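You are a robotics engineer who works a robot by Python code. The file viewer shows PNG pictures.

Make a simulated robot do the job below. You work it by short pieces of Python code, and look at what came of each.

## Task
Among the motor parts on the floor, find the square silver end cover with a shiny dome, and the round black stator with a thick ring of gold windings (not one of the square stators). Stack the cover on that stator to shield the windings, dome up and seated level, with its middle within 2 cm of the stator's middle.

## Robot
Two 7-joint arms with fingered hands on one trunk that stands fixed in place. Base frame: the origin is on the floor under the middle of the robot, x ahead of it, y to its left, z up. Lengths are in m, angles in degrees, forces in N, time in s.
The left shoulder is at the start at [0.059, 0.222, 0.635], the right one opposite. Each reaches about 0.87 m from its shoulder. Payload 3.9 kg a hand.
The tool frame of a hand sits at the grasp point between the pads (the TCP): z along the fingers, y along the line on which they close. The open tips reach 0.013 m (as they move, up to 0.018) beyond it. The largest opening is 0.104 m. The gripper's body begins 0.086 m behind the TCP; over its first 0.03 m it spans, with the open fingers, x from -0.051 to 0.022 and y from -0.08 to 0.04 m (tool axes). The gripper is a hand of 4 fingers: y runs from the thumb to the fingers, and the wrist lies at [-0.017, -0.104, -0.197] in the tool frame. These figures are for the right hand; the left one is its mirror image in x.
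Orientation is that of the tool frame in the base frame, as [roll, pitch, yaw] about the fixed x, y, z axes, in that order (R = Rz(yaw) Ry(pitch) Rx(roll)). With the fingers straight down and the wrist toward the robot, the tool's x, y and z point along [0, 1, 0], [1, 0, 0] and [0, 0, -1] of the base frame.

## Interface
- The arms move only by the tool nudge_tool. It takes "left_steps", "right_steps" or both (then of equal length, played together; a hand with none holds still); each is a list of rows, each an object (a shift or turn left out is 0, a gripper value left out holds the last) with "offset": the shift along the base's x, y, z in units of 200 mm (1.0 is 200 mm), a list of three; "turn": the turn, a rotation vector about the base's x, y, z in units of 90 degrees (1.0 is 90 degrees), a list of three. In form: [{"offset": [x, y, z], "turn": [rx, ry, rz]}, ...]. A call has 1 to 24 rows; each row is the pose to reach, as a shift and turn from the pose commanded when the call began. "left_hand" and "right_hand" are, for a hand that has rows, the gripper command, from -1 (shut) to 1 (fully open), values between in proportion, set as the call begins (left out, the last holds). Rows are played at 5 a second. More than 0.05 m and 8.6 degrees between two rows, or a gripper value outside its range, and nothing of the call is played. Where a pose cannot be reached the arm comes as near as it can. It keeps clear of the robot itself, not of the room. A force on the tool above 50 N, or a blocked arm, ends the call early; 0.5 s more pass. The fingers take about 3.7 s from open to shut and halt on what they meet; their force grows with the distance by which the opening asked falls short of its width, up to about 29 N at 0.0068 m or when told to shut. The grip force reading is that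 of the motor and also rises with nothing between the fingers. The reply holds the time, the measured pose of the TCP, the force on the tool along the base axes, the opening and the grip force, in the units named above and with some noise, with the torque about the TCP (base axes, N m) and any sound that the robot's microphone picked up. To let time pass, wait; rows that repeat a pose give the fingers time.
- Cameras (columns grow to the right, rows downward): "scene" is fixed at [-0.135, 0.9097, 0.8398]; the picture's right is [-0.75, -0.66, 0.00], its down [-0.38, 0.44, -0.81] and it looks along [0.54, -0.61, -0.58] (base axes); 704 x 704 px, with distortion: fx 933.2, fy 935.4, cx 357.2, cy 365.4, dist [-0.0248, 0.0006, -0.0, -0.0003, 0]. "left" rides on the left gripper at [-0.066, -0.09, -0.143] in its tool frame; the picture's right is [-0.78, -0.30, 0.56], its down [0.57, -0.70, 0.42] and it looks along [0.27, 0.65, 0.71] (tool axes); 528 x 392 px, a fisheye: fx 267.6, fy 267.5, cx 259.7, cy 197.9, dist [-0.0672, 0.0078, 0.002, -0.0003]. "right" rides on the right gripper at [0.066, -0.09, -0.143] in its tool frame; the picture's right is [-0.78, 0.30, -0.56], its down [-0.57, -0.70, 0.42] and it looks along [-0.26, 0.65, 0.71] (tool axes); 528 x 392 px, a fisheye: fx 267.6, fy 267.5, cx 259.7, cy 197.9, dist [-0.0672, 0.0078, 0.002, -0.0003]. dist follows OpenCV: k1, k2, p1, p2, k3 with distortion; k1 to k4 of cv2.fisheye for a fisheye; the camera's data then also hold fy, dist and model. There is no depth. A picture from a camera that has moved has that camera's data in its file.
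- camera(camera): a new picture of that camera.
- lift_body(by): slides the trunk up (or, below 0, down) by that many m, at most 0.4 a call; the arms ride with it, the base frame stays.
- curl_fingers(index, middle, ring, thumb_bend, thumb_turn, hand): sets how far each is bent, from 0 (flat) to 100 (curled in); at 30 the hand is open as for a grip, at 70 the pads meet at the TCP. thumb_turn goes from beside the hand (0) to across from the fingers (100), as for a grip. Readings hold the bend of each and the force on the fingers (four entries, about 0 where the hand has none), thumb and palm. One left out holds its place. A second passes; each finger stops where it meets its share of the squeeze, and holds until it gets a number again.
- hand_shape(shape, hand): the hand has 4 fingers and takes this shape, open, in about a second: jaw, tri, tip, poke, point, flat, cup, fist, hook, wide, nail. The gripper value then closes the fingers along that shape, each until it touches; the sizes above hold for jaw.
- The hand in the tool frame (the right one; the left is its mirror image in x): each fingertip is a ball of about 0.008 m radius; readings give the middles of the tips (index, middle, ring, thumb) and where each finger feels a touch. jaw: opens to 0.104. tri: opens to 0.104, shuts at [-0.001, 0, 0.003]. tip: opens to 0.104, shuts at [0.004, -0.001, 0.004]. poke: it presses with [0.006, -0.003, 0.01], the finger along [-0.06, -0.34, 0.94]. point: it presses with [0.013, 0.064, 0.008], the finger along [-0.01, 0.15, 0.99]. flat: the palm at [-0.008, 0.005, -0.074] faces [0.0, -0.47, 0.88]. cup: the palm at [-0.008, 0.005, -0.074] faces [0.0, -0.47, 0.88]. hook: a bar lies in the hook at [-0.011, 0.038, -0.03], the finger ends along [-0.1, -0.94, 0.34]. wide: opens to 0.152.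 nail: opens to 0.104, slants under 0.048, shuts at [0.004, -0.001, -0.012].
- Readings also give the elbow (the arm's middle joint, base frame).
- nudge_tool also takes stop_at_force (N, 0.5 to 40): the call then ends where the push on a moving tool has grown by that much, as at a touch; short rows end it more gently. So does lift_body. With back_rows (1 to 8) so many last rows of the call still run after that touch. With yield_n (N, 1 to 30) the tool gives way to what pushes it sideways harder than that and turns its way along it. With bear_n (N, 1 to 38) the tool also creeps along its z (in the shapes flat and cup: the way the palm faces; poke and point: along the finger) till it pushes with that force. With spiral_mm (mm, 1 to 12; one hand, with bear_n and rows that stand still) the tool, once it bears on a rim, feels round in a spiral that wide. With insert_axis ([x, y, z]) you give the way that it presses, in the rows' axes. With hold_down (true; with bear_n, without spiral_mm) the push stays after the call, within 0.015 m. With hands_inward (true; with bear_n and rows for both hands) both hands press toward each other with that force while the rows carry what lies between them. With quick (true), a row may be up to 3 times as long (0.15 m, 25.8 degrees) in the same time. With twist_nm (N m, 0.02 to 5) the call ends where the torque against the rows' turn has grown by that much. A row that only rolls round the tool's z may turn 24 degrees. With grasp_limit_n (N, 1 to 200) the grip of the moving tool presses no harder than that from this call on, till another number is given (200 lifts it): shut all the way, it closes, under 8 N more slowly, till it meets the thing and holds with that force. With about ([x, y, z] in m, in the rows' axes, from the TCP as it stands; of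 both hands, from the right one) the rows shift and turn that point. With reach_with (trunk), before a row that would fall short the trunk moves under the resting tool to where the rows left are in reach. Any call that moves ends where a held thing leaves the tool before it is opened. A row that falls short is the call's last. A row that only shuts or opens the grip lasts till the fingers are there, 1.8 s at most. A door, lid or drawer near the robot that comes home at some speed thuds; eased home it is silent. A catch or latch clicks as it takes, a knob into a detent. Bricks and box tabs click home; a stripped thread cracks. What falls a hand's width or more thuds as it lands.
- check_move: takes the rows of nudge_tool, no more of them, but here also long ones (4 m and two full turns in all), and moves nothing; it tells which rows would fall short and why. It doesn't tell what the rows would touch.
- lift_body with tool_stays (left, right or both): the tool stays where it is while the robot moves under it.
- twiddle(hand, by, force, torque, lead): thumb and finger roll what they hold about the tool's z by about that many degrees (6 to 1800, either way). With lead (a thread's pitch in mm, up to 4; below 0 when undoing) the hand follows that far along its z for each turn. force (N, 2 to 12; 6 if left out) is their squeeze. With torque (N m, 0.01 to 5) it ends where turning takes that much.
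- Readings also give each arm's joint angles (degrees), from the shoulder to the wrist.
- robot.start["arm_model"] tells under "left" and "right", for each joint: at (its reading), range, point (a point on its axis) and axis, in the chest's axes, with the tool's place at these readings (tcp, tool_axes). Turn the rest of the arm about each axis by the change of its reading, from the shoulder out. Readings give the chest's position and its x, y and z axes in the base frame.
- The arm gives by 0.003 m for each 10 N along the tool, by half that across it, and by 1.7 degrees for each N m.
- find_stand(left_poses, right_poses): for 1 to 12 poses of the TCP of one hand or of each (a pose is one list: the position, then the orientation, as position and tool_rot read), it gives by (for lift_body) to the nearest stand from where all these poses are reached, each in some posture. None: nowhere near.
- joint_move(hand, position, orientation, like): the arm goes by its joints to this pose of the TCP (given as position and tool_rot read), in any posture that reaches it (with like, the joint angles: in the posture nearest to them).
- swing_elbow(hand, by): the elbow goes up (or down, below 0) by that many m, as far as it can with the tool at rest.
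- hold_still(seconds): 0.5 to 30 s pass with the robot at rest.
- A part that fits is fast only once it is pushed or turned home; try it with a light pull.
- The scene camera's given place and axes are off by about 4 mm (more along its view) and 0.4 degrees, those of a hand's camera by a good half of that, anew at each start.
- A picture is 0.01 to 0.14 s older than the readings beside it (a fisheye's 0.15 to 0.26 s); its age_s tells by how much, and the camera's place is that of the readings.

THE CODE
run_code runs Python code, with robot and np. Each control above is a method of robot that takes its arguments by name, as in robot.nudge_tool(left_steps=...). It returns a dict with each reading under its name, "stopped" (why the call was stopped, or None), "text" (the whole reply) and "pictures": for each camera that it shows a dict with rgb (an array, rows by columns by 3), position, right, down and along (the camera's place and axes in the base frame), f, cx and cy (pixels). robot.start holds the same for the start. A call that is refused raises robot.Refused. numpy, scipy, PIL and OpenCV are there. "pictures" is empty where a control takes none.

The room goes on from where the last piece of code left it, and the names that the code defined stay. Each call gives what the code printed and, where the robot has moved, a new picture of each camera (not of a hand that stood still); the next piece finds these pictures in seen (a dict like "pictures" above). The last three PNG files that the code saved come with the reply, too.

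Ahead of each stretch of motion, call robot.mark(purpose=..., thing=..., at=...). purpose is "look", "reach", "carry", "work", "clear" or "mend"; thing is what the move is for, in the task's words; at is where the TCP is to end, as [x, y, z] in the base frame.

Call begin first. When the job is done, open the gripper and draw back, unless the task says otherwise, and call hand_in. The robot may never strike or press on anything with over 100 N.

Request:
begin()

```text
The code runs in /workdir/runs/start0.
time: 0.0
left_position: [0.3863, 0.4669, 0.2828]
left_tool_rot: [-180.0, 0.0, 90.0]
left_contact_force: [0.5, 0.7, 0.6]
left_torque: [-0.03, 0.0, 0.0]
left_opening: 0.1038
left_finger_force: 0.0
left_shape: jaw
left_bend: [30.0, 30.0, 30.0, 30.0, 98.0]
left_finger forces: [0.0, 0.0, 0.1, 0.1, 0.0, 0.0]
left_fingertips: [[-0.0122, 0.0595, 0.0029], [0.0108, 0.0601, 0.0039], [0.0347, 0.0598, 0.0004], [0.0003, -0.06, 0.0018]]
left_joint angles: [-32.0, 38.5, 20.7, 126.9, 46.1, -62.9, 0.4]
left_elbow: [-0.058, 0.4031, 0.4385]
right_position: [0.605, 0.0366, 0.2443]
right_tool_rot: [179.9, 0.0, 90.0]
right_contact_force: [0.1, 0.3, 0.9]
right_torque: [0.0, 0.0, -0.03]
right_opening: 0.1038
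right_finger_force: 0.1
right_shape: jaw
right_bend: [30.0, 30.0, 30.0, 30.0, 98.0]
right_finger forces: [0.0, 0.0, 0.0, 0.0, 0.0, 0.0]
right_fingertips: [[0.0125, 0.0583, 0.0025], [-0.0115, 0.0603, 0.0042], [-0.0347, 0.0591, -0.0002], [-0.0003, -0.0602, 0.0012]]
right_joint angles: [88.3, 25.2, -103.8, 72.7, -122.5, 50.1, -92.9]
right_elbow: [0.383, -0.2338, 0.6417]
trunk travel left (down, up): [-0.085, 0.855]
chest position: [-0.0006, -0.0005, 0.6322]
chest axes: [[1.0, 0.0004, -0.0001], [-0.0004, 1.0, -0.0001], [0.0001, 0.0001, 1.0]]
at 0 s; pictures: scene, right, left
```

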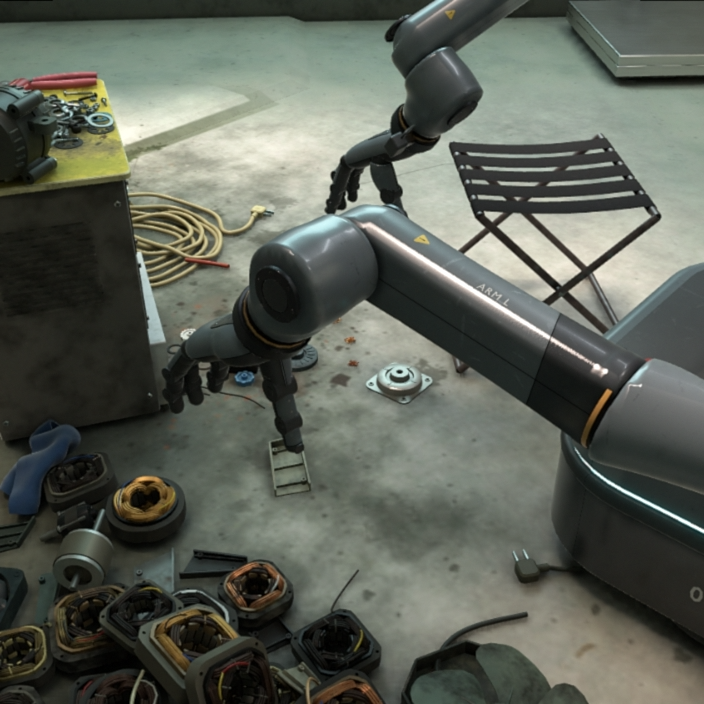

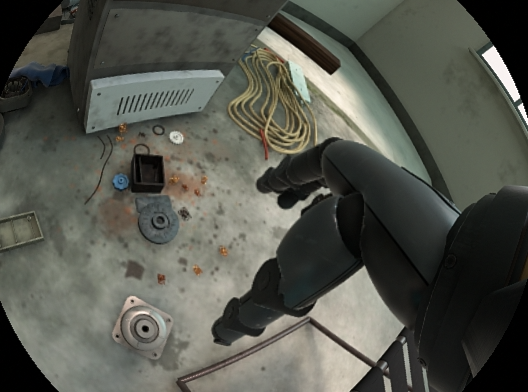

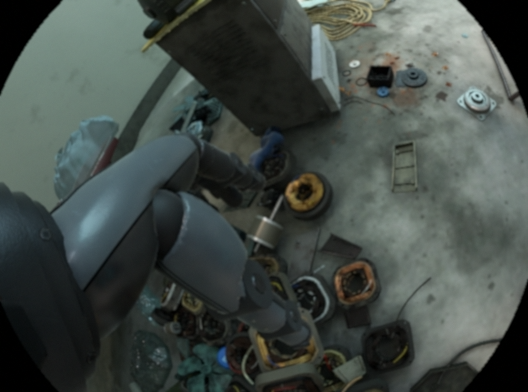

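```python
import cv2
from PIL import Image
P=robot.start['pictures']
for k,v in P.items():
    print(k,{a:(b if a!='rgb' else b.shape) for a,b in v.items()})
print(robot.start['arm_model'])
def crop(p,box,s,name):
    im=Image.fromarray(p['rgb']).crop(box)
    im=im.resize((im.width*s,im.height*s),Image.BICUBIC); im.save(name)
crop(P['scene'],(350,340,450,420),10,'a.png')
crop(P['scene'],(85,455,205,565),8,'b.png')
crop(P['right'],(95,280,195,370),10,'c.png')
```

```text
scene {'position': array([-0.135 ,  0.9097,  0.8398]), 'right': array([-0.752 , -0.6592,  0.    ]), 'down': array([-0.3847,  0.4389, -0.812 ]), 'along': array([ 0.5353, -0.6106, -0.5836]), 'f': 933.2, 'cx': 357.2, 'cy': 365.4, 'fy': 935.4, 'dist': array([-0.0248,  0.0006, -0.    , -0.0003,  0.    ]), 'model': 'radial', 'age_s': 0.073, 'rgb': (704, 704, 3)}
right {'position': array([0.5141, 0.1029, 0.3888]), 'right': array([ 0.2975, -0.7754,  0.557 ]), 'down': array([-0.7015, -0.5733, -0.4235]), 'along': array([ 0.6476, -0.2647, -0.7145]), 'f': 267.6, 'cx': 259.7, 'cy': 197.9, 'fy': 267.5, 'dist': array([-0.0672,  0.0078,  0.002 , -0.0003]), 'model': 'fisheye', 'age_s': 0.207, 'rgb': (392, 528, 3)}
left {'position': array([0.2959, 0.4011, 0.4256]), 'right': array([-0.2959, -0.7764, -0.5564]), 'down': array([-0.702 ,  0.5718, -0.4245]), 'along': array([ 0.6478,  0.265 , -0.7142]), 'f': 267.6, 'cx': 259.7, 'cy': 197.9, 'fy': 267.5, 'dist': array([-0.0672,  0.0078,  0.002 , -0.0003]), 'model': 'fisheye', 'age_s': 0.226, 'rgb': (392, 528, 3)}
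{'left': {'at': [-31.97, 38.5, 20.75, 126.93, 46.06, -62.93, 0.4], 'range': [[-66.0, 170.0], [-23.0, 147.0], [-147.0, 147.0], [2.0, 144.0], [-164.0, 164.0], [-115.0, 115.0], [-172.0, 172.0]], 'point': [[0.0699, 0.1534, 0.0001], [0.059, 0.222, 0.0031], [0.0163, 0.2724, -0.0531], [-0.0579, 0.4028, -0.1922], [0.0532, 0.4237, -0.1937], [0.2818, 0.4839, -0.1535], [0.3149, 0.4839, -0.1974]], 'axis': [[0.0, -0.9553, -0.2957], [0.8484, 0.1565, -0.5057], [0.4932, -0.5809, 0.6476], [0.1206, -0.6915, -0.7122], [-0.985, 0.0059, -0.1725], [-0.0052, -1.0, -0.0042], [-0.6019, -0.0003, 0.7986]], 'slides': [False, False, False, False, False, False, False], 'tcp': [0.3863, 0.4671, -0.35], 'tool_axes': [[-0.0004, 1.0, 0.0], [1.0, 0.0004, 0.0001], [0.0001, 0.0, -1.0]]}, 'right': {'at': [88.33, 25.21, -103.84, 72.7, -122.54, 50.1, -92.89], 'range': [[-66.0, 170.0], [-23.0, 147.0], [-147.0, 147.0], [2.0, 144.0], [-164.0, 164.0], [-115.0, 115.0], [-172.0, 172.0]], 'point': [[0.0699, -0.1536, 0.0001], [0.0905, -0.2173, 0.0191], [0.1763, -0.2296, 0.0203], [0.3805, -0.2331, 0.0077], [0.453, -0.161, -0.0406], [0.5006, 0.0197, -0.1909], [0.5337, 0.0197, -0.2348]], 'axis': [[0.0, -0.9554, 0.2954], [-0.029, -0.2953, -0.955], [0.9898, -0.1419, 0.0138], [0.0615, 0.5128, 0.8563], [0.4171, 0.7662, -0.4888], [-0.7976, 0.0506, -0.6011], [0.6019, 0.0001, -0.7986]], 'slides': [False, False, False, False, False, False, False], 'tcp': [0.605, 0.0365, -0.3874], 'tool_axes': [[0.0001, 1.0, 0.0002], [1.0, -0.0001, 0.0001], [0.0001, 0.0002, -1.0]]}}
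at 0 s; pictures: a.png, b.png, c.png
```

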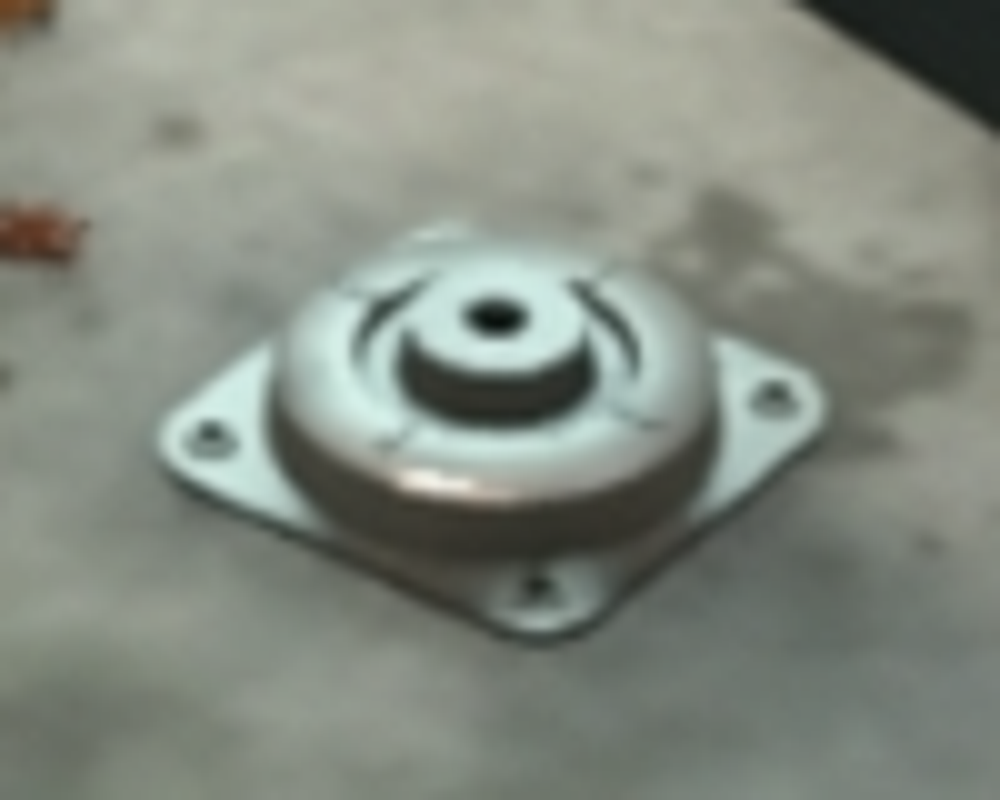

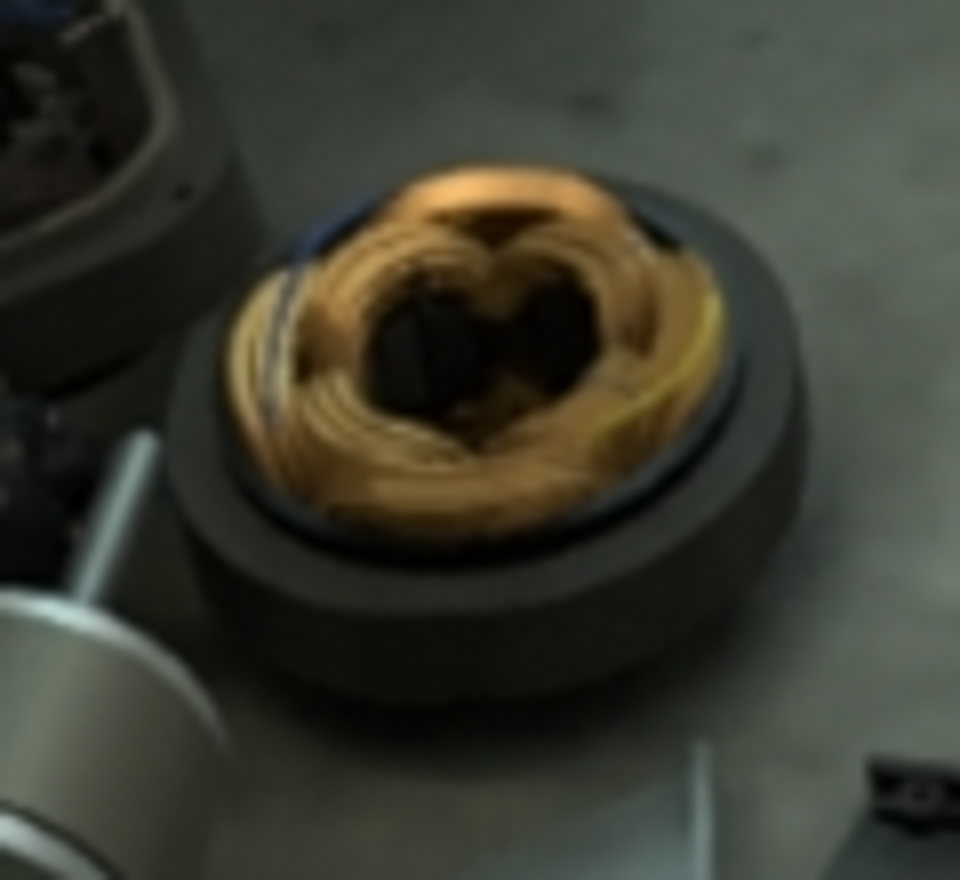

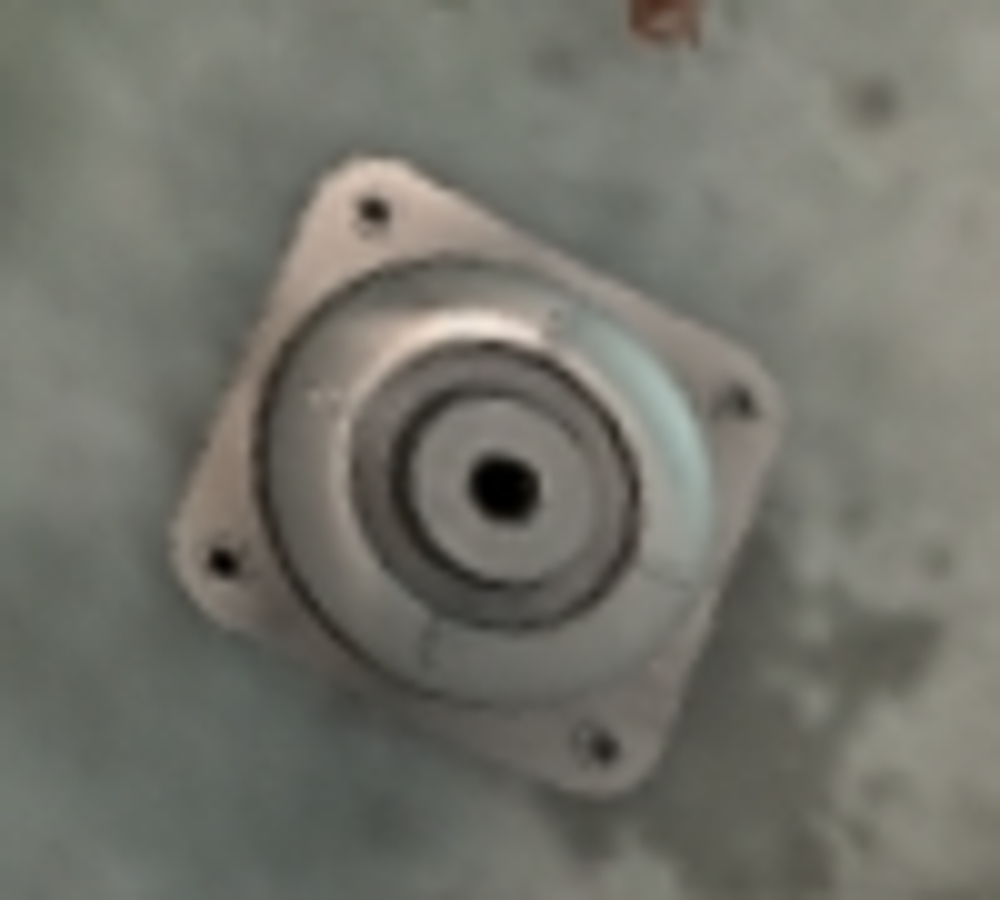

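```python
def Kof(p): return np.array([[p['f'],0,p['cx']],[0,p['fy'],p['cy']],[0,0,1.]])
def Rof(p): return np.array([p['right'],p['down'],p['along']])
def ray(p,uv):
    pt=np.array([[uv]],float)
    if p['model']=='fisheye': n=cv2.fisheye.undistortPoints(pt,Kof(p),np.array(p['dist'],float))
    else: n=cv2.undistortPoints(pt,Kof(p),np.array(p['dist'],float))
    d=Rof(p).T@np.array([n[0,0,0],n[0,0,1],1]); return np.array(p['position']),d/np.linalg.norm(d)
def onz(p,uv,z):
    o,d=ray(p,uv); return o+d*(z-o[2])/d[2]
def proj(p,X):
    X=np.atleast_2d(X).astype(float); c=(X-p['position'])@Rof(p).T
    if p['model']=='fisheye': u,_=cv2.fisheye.projectPoints(c[None],np.zeros(3),np.zeros(3),Kof(p),np.array(p['dist'],float))
    else: u,_=cv2.projectPoints(c,np.zeros(3),np.zeros(3),Kof(p),np.array(p['dist'],float))
    return u.reshape(-1,2)
def tri(obs):
    A=np.zeros((3,3));b=np.zeros(3);rs=[ray(*o) for o in obs]
    for o,d in rs:
        M=np.eye(3)-np.outer(d,d);A+=M;b+=M@o
    X=np.linalg.solve(A,b)
    return X,[np.linalg.norm(np.cross(X-o,d)) for o,d in rs]
np.set_printoptions(precision=4,suppress=True)
def cu(box,s,x,y): return (box[0]+x/s-0.5,box[1]+y/s-0.5)
A=lambda x,y:cu((350,340),10,x,y); B=lambda x,y:cu((85,455),8,x,y); C=lambda x,y:cu((95,280),10,x,y)
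print('top hole',tri([(P['scene'],A(495,317)),(P['right'],C(504,489))]))
for q in [(211,440),(537,587),(773,398)]: print('s',onz(P['scene'],A(*q),0.003))
for q in [(373,210),(738,402),(600,747),(222,562)]: print('r',onz(P['right'],C(*q),0.003))
for z in (0.02,0.03,0.04,0.05): print(z,onz(P['scene'],B(480,340),z),onz(P['scene'],B(485,395),z))
crop(P['left'],(270,160,350,235),12,'a.png')
crop(P['left'],(445,75,510,125),14,'b.png')
crop(P['scene'],(0,300,352,704),3,'c.png')
```

```text
top hole (array([0.5363, 0.0496, 0.0467]), [np.float64(0.0018696077687598372), np.float64(0.0018696077687596643)])
s [0.5869 0.0558 0.003 ]
s [0.5277 0.0515 0.003 ]
s [ 0.5302 -0.008   0.003 ]
r [0.5645 0.0758 0.003 ]
r [0.5678 0.0161 0.003 ]
r [0.5083 0.0134 0.003 ]
r [0.5049 0.0726 0.003 ]
0.02 [0.6316 0.442  0.02  ] [0.6212 0.4492 0.02  ]
0.03 [0.6223 0.4477 0.03  ] [0.612  0.4548 0.03  ]
0.04 [0.6129 0.4534 0.04  ] [0.6028 0.4604 0.04  ]
0.05 [0.6036 0.4591 0.05  ] [0.5936 0.466  0.05  ]
at 0 s; pictures: a.png, b.png, c.png
```

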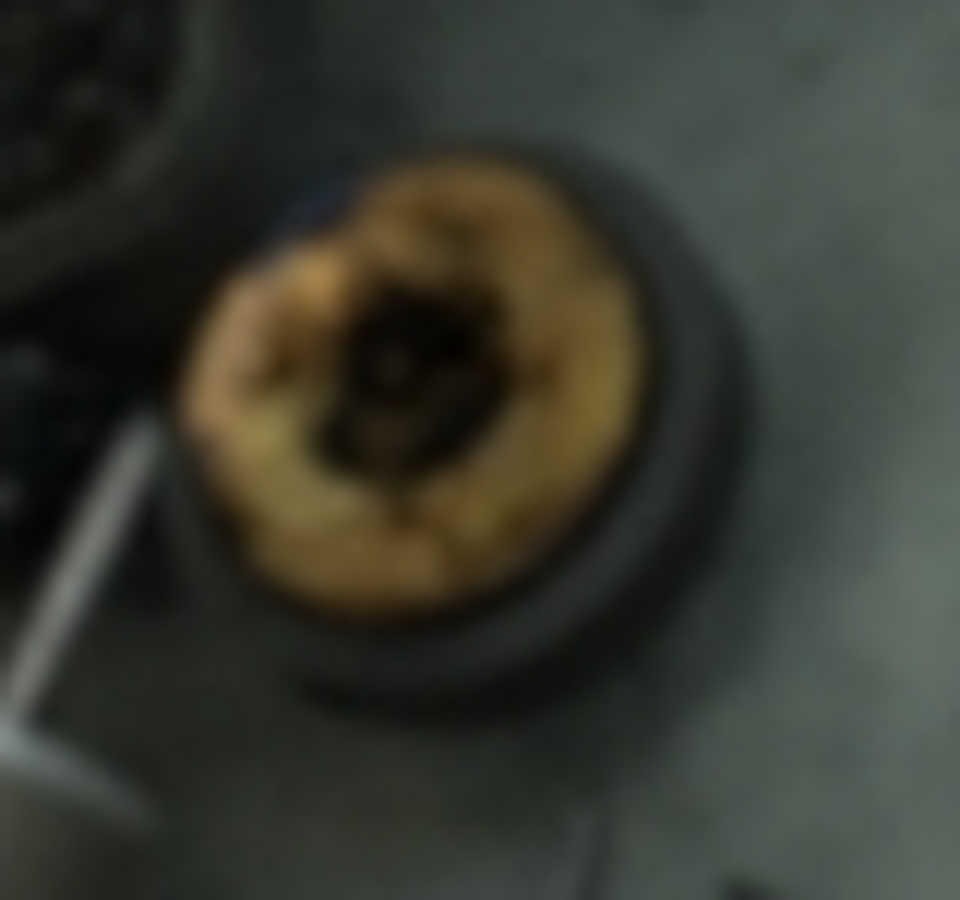

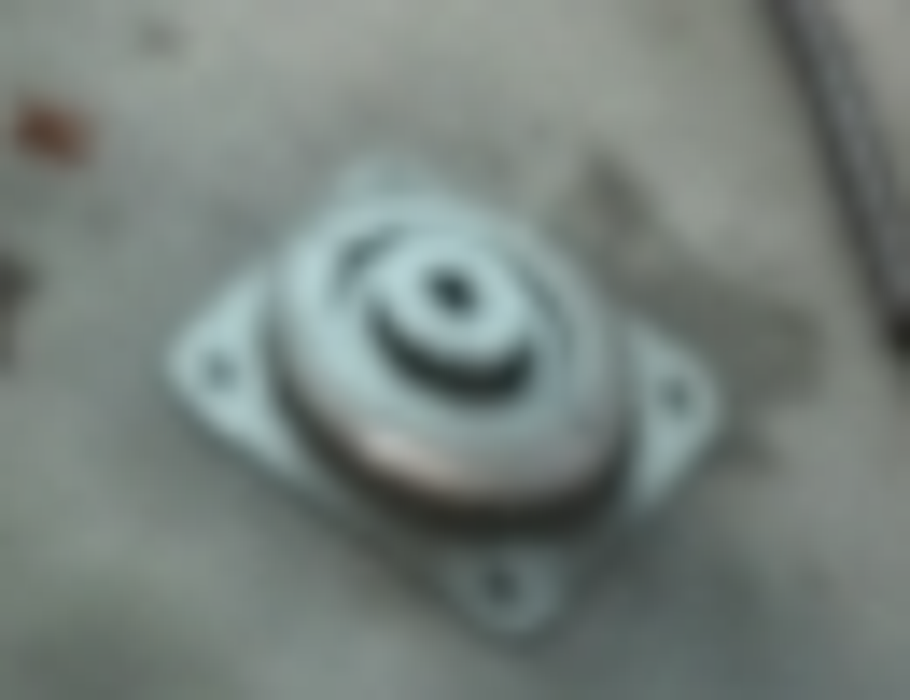

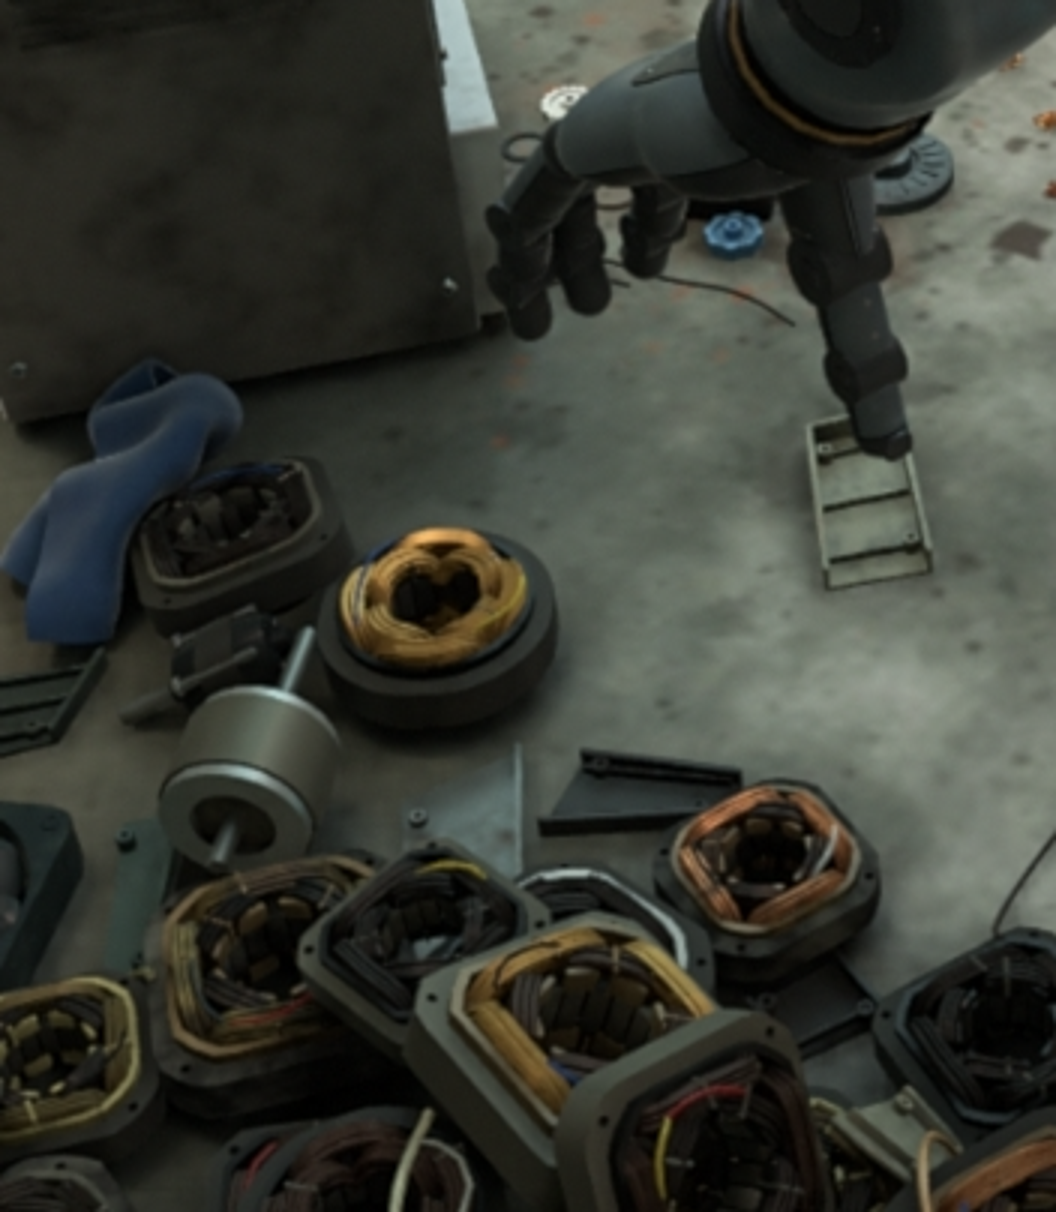

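```python
L=lambda x,y:cu((445,75),14,x,y); LS=lambda x,y:cu((270,160),12,x,y)
S,Rr,Lf=P['scene'],P['right'],P['left']
feat={'top':(A(495,317),C(504,489),L(452,292)),
'h1':(A(211,440),C(373,210),L(219,371)),
'h2':(A(537,587),C(222,562),L(500,584)),
'h3':(A(773,398),C(600,747),L(676,398))}
for k,(s,r,l) in feat.items():
    print(k,'SR',tri([(S,s),(Rr,r)]),'LR',tri([(Lf,l),(Rr,r)]), onz(Lf,l,0.003))
print(tri([(S,B(480,340)),(Lf,LS(412,380))]))
crop(S,(170,310,480,510),4,'a.png')
crop(Rr,(0,100,260,392),4,'b.png')
crop(Lf,(330,30,528,210),6,'c.png')
```

```text
top SR (array([0.5363, 0.0496, 0.0467]), [np.float64(0.0018696077687598372), np.float64(0.0018696077687596643)]) LR (array([0.534 , 0.0442, 0.0295]), [np.float64(0.0023253517703289007), np.float64(0.002325351770328929)]) [0.548  0.0189 0.003 ]
h1 SR (array([0.5635, 0.0792, 0.0275]), [np.float64(0.0027888057540574242), np.float64(0.0027888057540571983)]) LR (array([0.5613, 0.0751, 0.0122]), [np.float64(0.0023934824865990407), np.float64(0.0023934824865989163)]) [0.5651 0.0666 0.003 ]
h2 SR (array([0.5068, 0.0757, 0.0278]), [np.float64(0.0017379237660372002), np.float64(0.0017379237660370107)]) LR (array([0.5035, 0.0721, 0.0117]), [np.float64(0.0020079594282516335), np.float64(0.002007959428251632)]) [0.5063 0.0639 0.003 ]
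h3 SR (array([0.5091, 0.0199, 0.0289]), [np.float64(0.0006732746318395139), np.float64(0.0006732746318394542)]) LR (array([0.5063, 0.0133, 0.0095]), [np.float64(0.002591809823623902), np.float64(0.0025918098236237504)]) [0.5077 0.0053 0.003 ]
(array([0.5952, 0.46  , 0.0495]), [np.float64(0.006565742008458092), np.float64(0.006565742008458005)])
at 0 s; pictures: a.png, b.png, c.png
```

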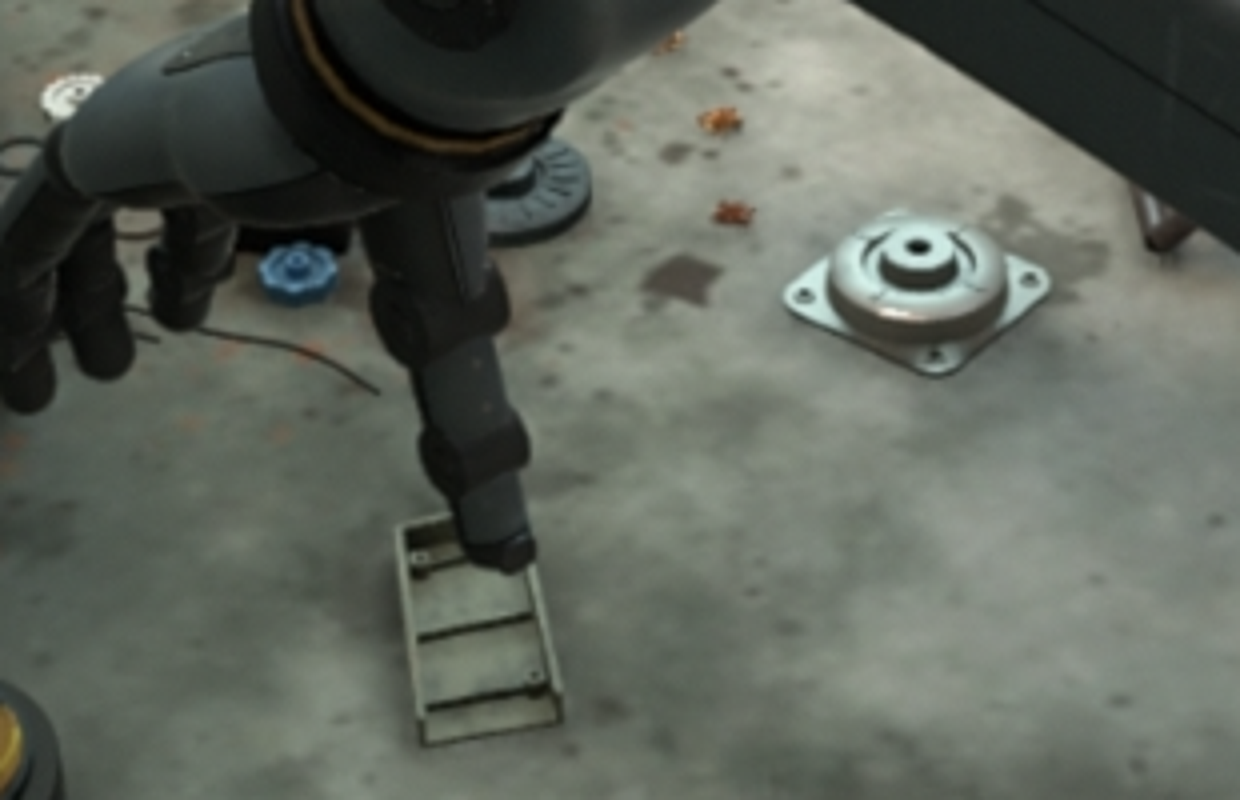

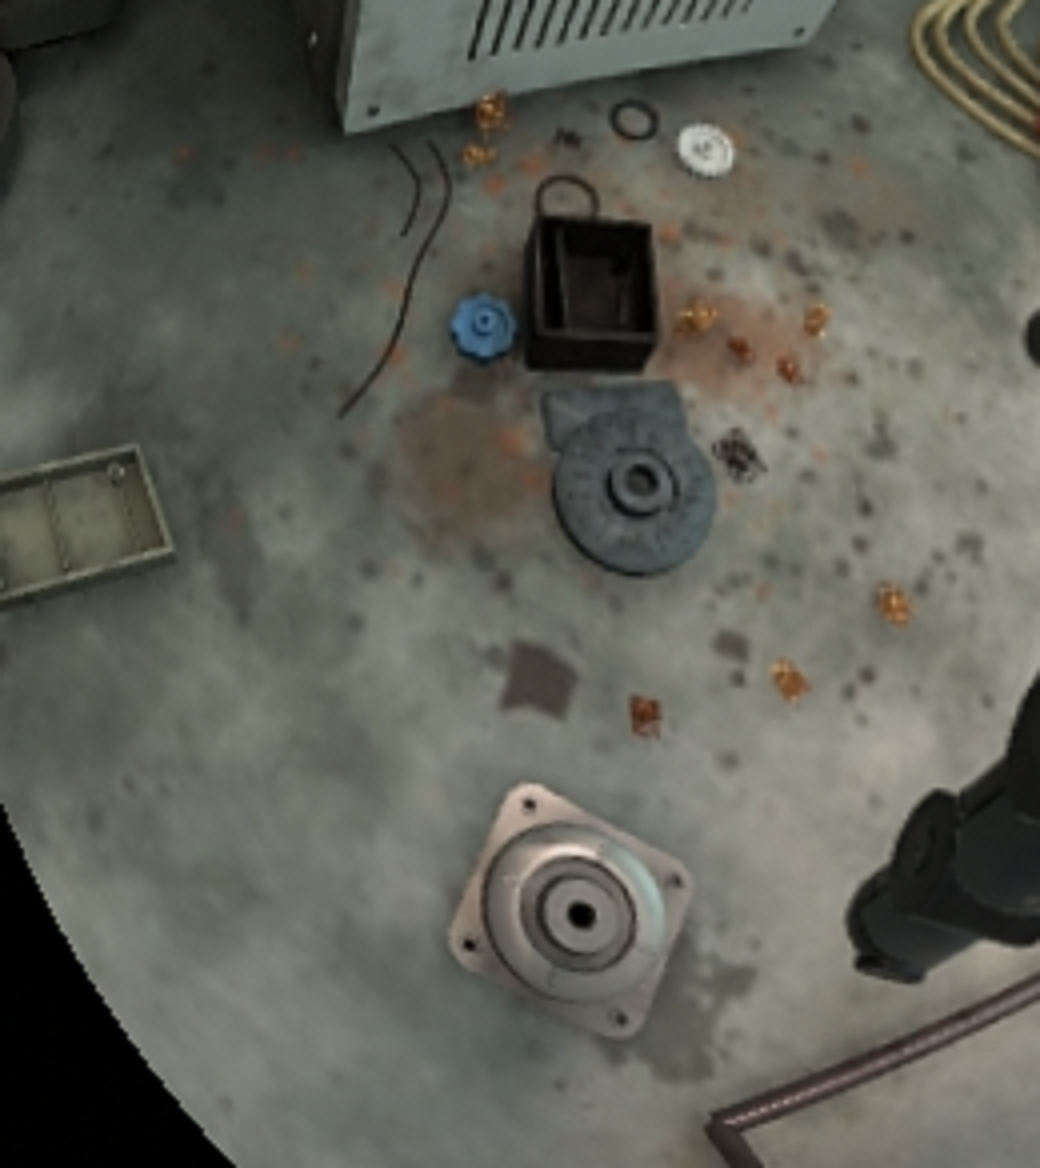

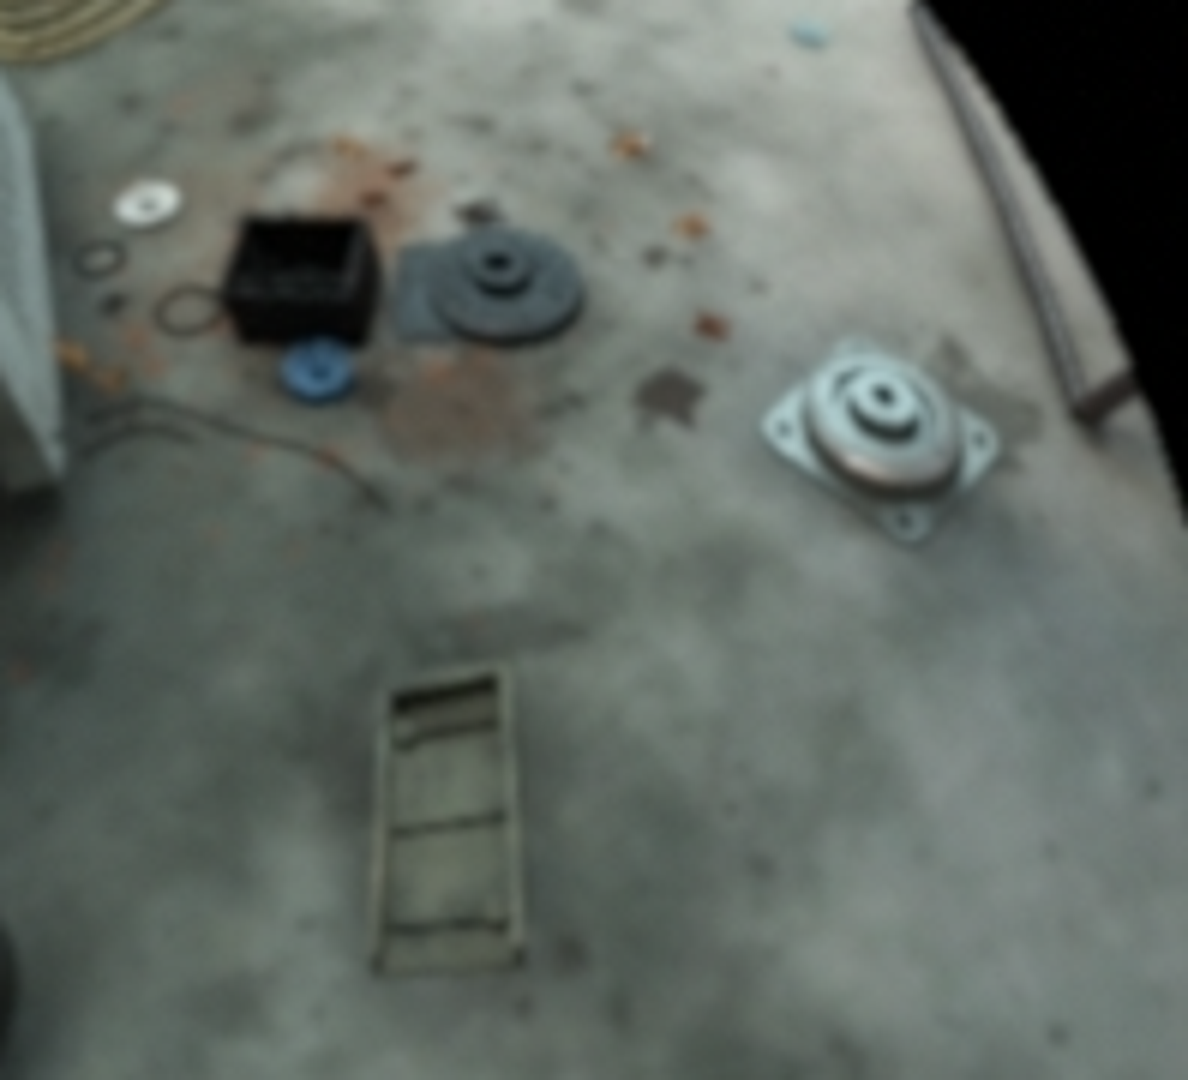

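```python
from scipy.optimize import least_squares
from scipy.spatial.transform import Rotation as Rot
s_=lambda x,y:cu((170,310),4,x,y); r_=lambda x,y:cu((0,100),4,x,y); l_=lambda x,y:cu((330,30),6,x,y)
F=[(0,dict(s=s_(682,279),r=r_(539,679),l=l_(670,396))),
(0,dict(s=s_(677,152),r=r_(731,645),l=l_(655,257))),
(0.001,dict(s=s_(380,393),r=r_(341,416),l=l_(388,508))),
(0,dict(s=s_(308,351),r=r_(397,355),l=l_(328,455))),
(0,dict(s=s_(792,172),r=r_(729,760),l=l_(757,286))),
(0,dict(s=s_(610,711),l=l_(568,951))),
(0,dict(s=s_(570,749),l=l_(522,1005))),
(0,dict(s=s_(1217,521),l=l_(1152,789))),
(0,dict(s=s_(1137,766),l=l_(1058,1033))),
(0.001,dict(r=r_(634,120),l=l_(99,259))),
(0,dict(r=r_(183,153),l=l_(20,672),s=cu((0,300),3,499,441))),
(None,dict(s=s_(733,213),r=r_(645,716),l=l_(711,326))),
(None,dict(s=s_(721,121),r=r_(789,680),l=l_(692,226))),
(None,dict(r=r_(894,605),l=l_(630,146))),
(None,dict(r=r_(706,150),l=l_(147,204))),
(None,dict(s=B(147,437),l=LS(152,420))),
(None,dict(s=B(480,340),l=LS(412,380)))]
for k,(s,r,l) in feat.items(): F.append((None,dict(s=s,r=r,l=l)))
cams=dict(s=S,r=Rr,l=Lf)
def adj(p,d):
    q=dict(p); R=Rof(p); # d in camera axes
    R2=Rot.from_rotvec(d[3:]).as_matrix()@R
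    q['position']=np.array(p['position'])+R.T@d[:3]; q['right'],q['down'],q['along']=R2; return q
sig=dict(s=np.array([.003,.003,.006]+[np.radians(.35)]*3),r=np.array([.002,.002,.003]+[np.radians(.2)]*3)); sig['l']=sig['r']
X0=[tri([(cams[c],u) for c,u in o.items()])[0] for z,o in F]
def res(x):
    cs={c:adj(cams[c],x[6*i:6*i+6]) for i,c in enumerate('srl')}
    r=[x[6*i:6*i+6]/sig[c] for i,c in enumerate('srl')]
    for j,(z,o) in enumerate(F):
        X=x[18+3*j:21+3*j]
        if z is not None: r.append([(X[2]-z)/0.0005])
        for c,u in o.items(): r.append((proj(cs[c],X)[0]-u)/0.4)
    return np.concatenate(r)
sol=least_squares(res,np.r_[np.zeros(18),np.ravel(X0)],loss='soft_l1',f_scale=2,x_scale=0.003)
x=sol.x; D={c:x[6*i:6*i+6] for i,c in enumerate('srl')}
for c in D: print(c,D[c][:3],np.degrees(D[c][3:]))
print(x[18:].reshape(-1,3)); print(np.round(res(x),1))
```

```text
s [0.0001 0.0008 0.0034] [ 0.6648 -0.2241  0.0292]
r [ 0.0011  0.0006 -0.0016] [ 0.0155 -0.1612 -0.0224]
l [-0.0009  0.0003  0.0015] [0.4061 0.0831 0.0099]
[[ 0.608   0.0926  0.    ]
 [ 0.6637  0.0339  0.0002]
 [ 0.6439  0.214   0.0009]
 [ 0.6812  0.2127 -0.0003]
 [ 0.6217  0.0144  0.0001]
 [ 0.4727  0.2782 -0.    ]
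 [ 0.4696  0.2999  0.0002]
 [ 0.3788  0.0741  0.0001]
 [ 0.3338  0.1819 -0.0005]
 [ 0.853   0.2036  0.001 ]
 [ 0.6846  0.3599  0.0002]
 [ 0.6186  0.0515  0.0027]
 [ 0.6639  0.0073  0.0013]
 [ 0.719  -0.0191  0.002 ]
 [ 0.8622  0.1653  0.0044]
 [ 0.6212  0.5045  0.0328]
 [ 0.5917  0.4632  0.0414]
 [ 0.5359  0.0429  0.0225]
 [ 0.5639  0.0742  0.0039]
 [ 0.5046  0.0714  0.0057]
 [ 0.5076  0.0119  0.0039]]
[ 0.   0.3  0.6  1.9 -0.6  0.1  0.5  0.3 -0.5  0.1 -0.8 -0.1 -0.5  0.1
  0.5  2.   0.4  0.   0.  -0.1  0.1 -0.   0.4 -0.4 -0.2  0.3 -0.7  0.4
  0.4  0.6 -0.   0.1 -0.1 -0.7 -0.5 -0.3  0.8  0.1 -0.1 -0.6  0.7 -0.5
 -0.4 -1.2  0.2  0.2  0.2 -0.7  0.2  0.3  0.5  0.1  0.2 -0.  -0.6 -0.2
  1.   0.3  0.4 -0.1  1.   0.4 -1.   0.3  0.2  1.  -0.2 -1.1 -1.  -0.6
 -7.6  0.5 32.2  0.   0.1 -0.2  0.2  0.3  0.3  0.4  0.3 -0.3  0.2 -0.
  0.2  0.2 -0.1  0.  -0.2 -0.1  0.2  0.  -0.4  0.1  0.2 -0.5  0.7 -0.
 -0.3  0.6  0.1  0.1 -0.3  0.4  0.2 -0.1 -0.1  0.2  0.2  0.4  0.4 -0.6
 -0.7  0.7  0.1 -0.1 -0.3 -0.5 -0.2  0.2 -0.   0.   0.3 -0.9  0.   0.5
  0.2 -0.1 -0.4 -0.1 -0.3  0.6  0.4 -0.2 -0.2 -0.5 -0.9]
at 0 s; pictures: none, as the robot has not moved
```

```python
del F[10][1]['s']
sol=least_squares(res,x,loss='soft_l1',f_scale=2,x_scale=0.003)
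x=sol.x; D={c:x[6*i:6*i+6] for i,c in enumerate('srl')}
for c in D: print(c,D[c][:3],np.degrees(D[c][3:]))
print(x[18:].reshape(-1,3)[-6:]); print(np.abs(res(x)).max())
S2,R2,L2=adj(S,D['s']),adj(Rr,D['r']),adj(Lf,D['l'])
def circ(c,r,z,n=90):
    t=np.linspace(0,2*np.pi,n); return np.c_[c[0]+r*np.cos(t),c[1]+r*np.sin(t),np.full(n,z)]
def over(p,box,s,curves,name,gain=1):
    im=np.array(Image.fromarray(p['rgb']).crop(box).resize(((box[2]-box[0])*s,(box[3]-box[1])*s),Image.BICUBIC))
    im=np.clip(im.astype(float)*gain,0,255).astype(np.uint8)
    cols=[(255,0,0),(0,255,0),(0,128,255),(255,255,0),(255,0,255),(0,255,255)]
    for i,cv in enumerate(curves):
        u=(proj(p,cv)+0.5-box[:2])*s
        for a in u: cv2.circle(im,(int(a[0]),int(a[1])),2,cols[i%6],-1)
    Image.fromarray(im).save(name)
cc=[0.5358,0.043]
cur=[circ(cc,0.0335,0.003),circ(cc,0.033,0.013),circ(cc,0.0135,0.0235),circ(cc,0.021,0.018)]
over(S2,(350,340,450,420),10,cur,'a.png');over(R2,(95,280,195,370),10,cur,'c.png')
sc=[0.592,0.463]
over(S2,(85,455,205,565),8,[circ(sc,0.048,0.03),circ(sc,0.048,0.008),circ(sc,0.034,0.042)],'b.png',1.6)
```

```text
s [0.0002 0.0008 0.0035] [ 0.6645 -0.219   0.0079]
r [ 0.0011  0.0006 -0.0016] [ 0.0124 -0.158  -0.0247]
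l [-0.001   0.0003  0.0015] [0.4054 0.0858 0.0033]
[[0.6212 0.5045 0.033 ]
 [0.5916 0.4632 0.0416]
 [0.536  0.0429 0.0225]
 [0.5639 0.0742 0.0039]
 [0.5046 0.0715 0.0056]
 [0.5076 0.0119 0.0039]]
32.058720330362505
at 0 s; pictures: a.png, c.png, b.png
```

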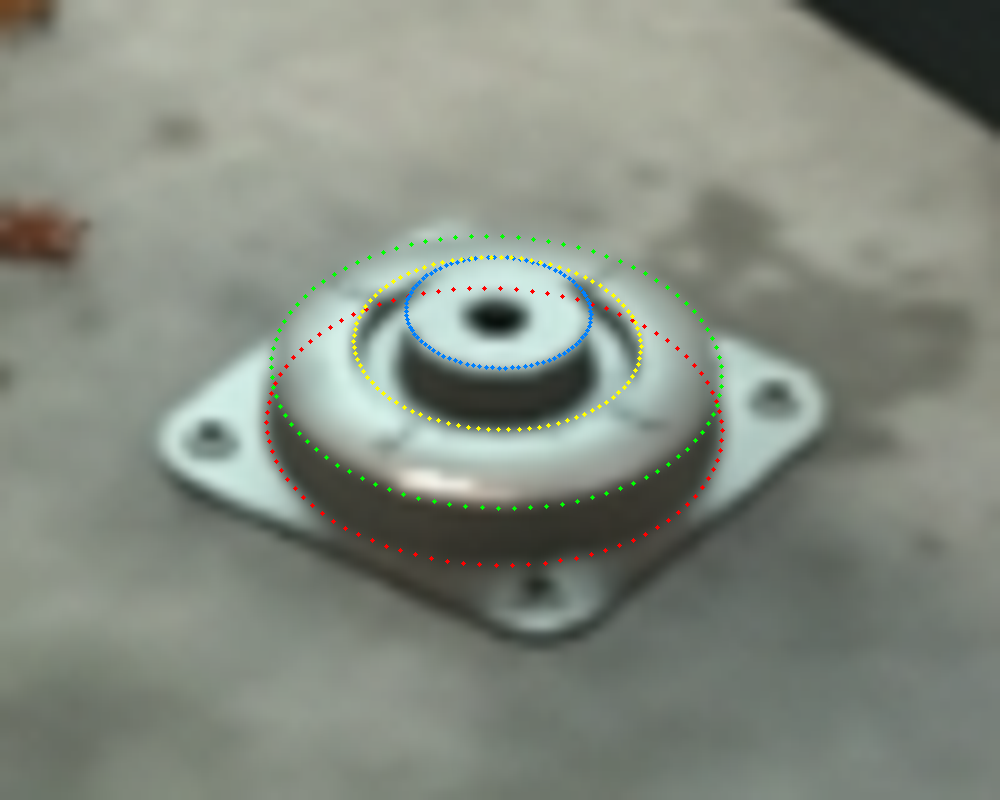

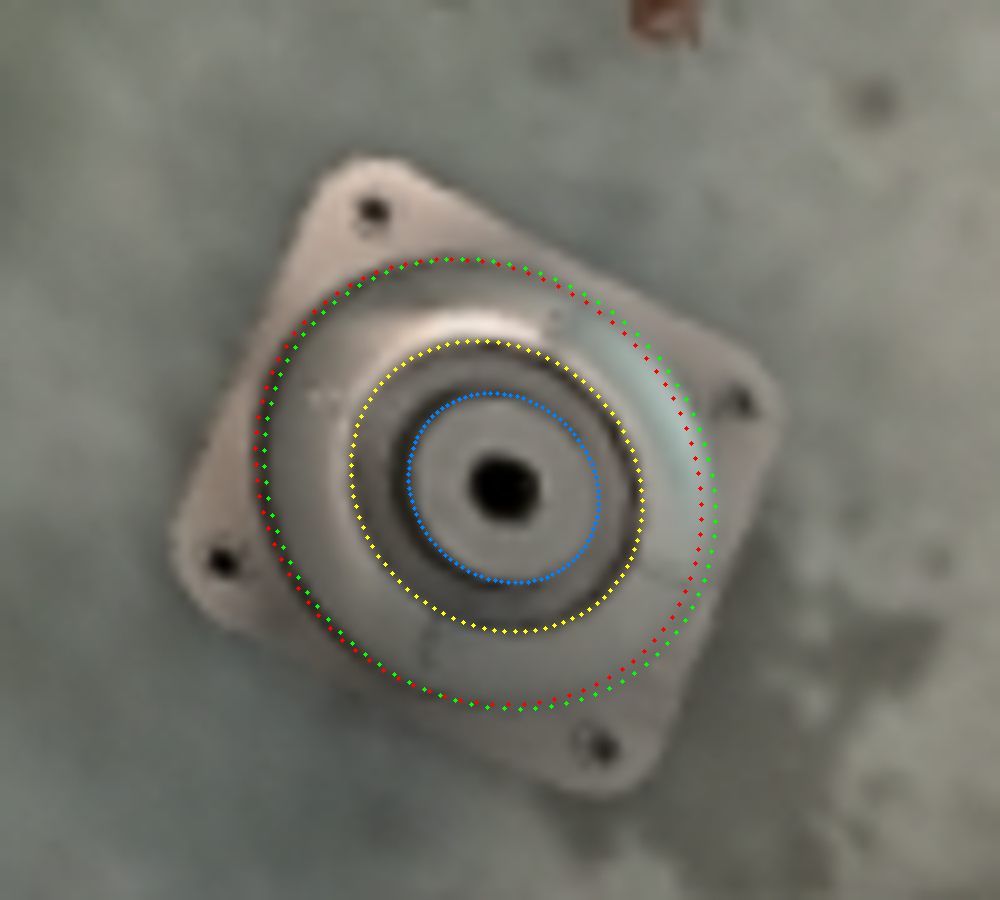

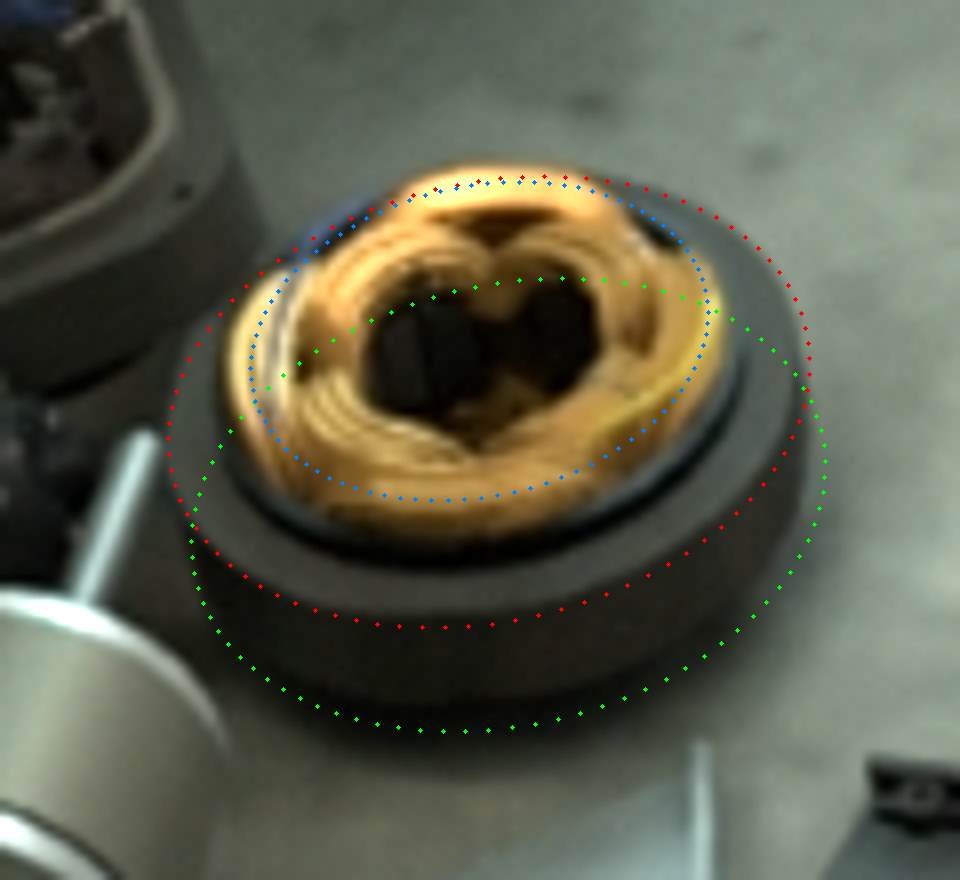

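```python
F[10][1]['s']=cu((0,300),3,499,441)
del F[8][1]['l']
sol=least_squares(res,x,loss='soft_l1',f_scale=2,x_scale=0.003)
x=sol.x; D={c:x[6*i:6*i+6] for i,c in enumerate('srl')}
for c in D: print(c,D[c][:3],np.degrees(D[c][3:]))
print(x[18:].reshape(-1,3)[-6:]); print(np.abs(res(x)).max())
S2,R2,L2=adj(S,D['s']),adj(Rr,D['r']),adj(Lf,D['l'])
rim=[(166,440),(185,510),(240,568),(330,605),(430,614),(550,597),(660,555),(750,485),(800,400),(795,310),(750,232),(680,188),(190,340)]
for z in (0.028,0.032,0.036):
    pts=np.array([onz(S2,B(*q),z)[:2] for q in rim])
    f=least_squares(lambda a:np.linalg.norm(pts-a[:2],axis=1)-a[2],[.59,.46,.05]); print(z,f.x,np.abs(f.fun).max())
sc=[0.592,0.463]
cur=[circ(sc,0.0475,0.032),circ(sc,0.0475,0.012),circ(sc,0.036,0.041)]
over(S2,(85,455,205,565),8,cur,'b.png',1.6);over(L2,(270,160,350,235),12,cur,'a.png',2)
for q in [(245,355),(570,258),(722,590),(400,705)]: print('edge',onz(R2,C(*q),0.003))
# obstacles
print('cabinet',[onz(S2,u,0) for u in [(160,412),(5,442),(168,405)]])
print('stool',onz(S2,(460,372),0), onz(R2,(180,382),0.005),onz(R2,(310,320),0.005))
for yaw in (30,45,60,75,90):
    print(yaw,robot.find_stand(left_poses=[[.536,.043,.012,180,0,yaw],[.592,.463,.055,180,0,yaw]])['text'])
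for yaw in (90,105,120,135):
    print('R',yaw,robot.find_stand(right_poses=[[.536,.043,.012,180,0,yaw],[.592,.463,.055,180,0,yaw+30]])['text'])
```

```text
s [0.001  0.0028 0.0017] [ 0.5853 -0.1691 -0.1194]
r [ 0.0012  0.0003 -0.0014] [ 0.0157 -0.1679 -0.0701]
l [-0.0008 -0.0001  0.0023] [ 0.3707  0.1156 -0.0216]
[[0.6229 0.5047 0.032 ]
 [0.5932 0.4633 0.0405]
 [0.5364 0.043  0.0221]
 [0.5644 0.0743 0.0036]
 [0.5051 0.0716 0.0052]
 [0.5081 0.012  0.0034]]
1.8536639062515892
0.028 [0.5971 0.4614 0.0484] 0.0007694916126768508
0.032 [0.5935 0.4636 0.0481] 0.0007656848554998333
0.036 [0.5898 0.4659 0.0479] 0.0007618780614378692
edge [0.5346 0.0811 0.003 ]
edge [0.5744 0.0458 0.003 ]
edge [0.5397 0.0049 0.003 ]
edge [0.499  0.0402 0.003 ]
cabinet [array([0.7499, 0.3177, 0.    ]), array([ 0.8592,  0.499 , -0.    ]), array([0.7537, 0.3   , 0.    ])]
stool [ 0.4846 -0.0389  0.    ] [ 0.483  -0.0389  0.005 ] [ 0.6813 -0.2396  0.005 ]
30 by: None
45 by: None
60 by: None
75 by: None
90 by: None
R 90 by: None
R 105 by: None
R 120 by: None
R 135 by: None
at 0 s; pictures: scene, b.png, a.png
```

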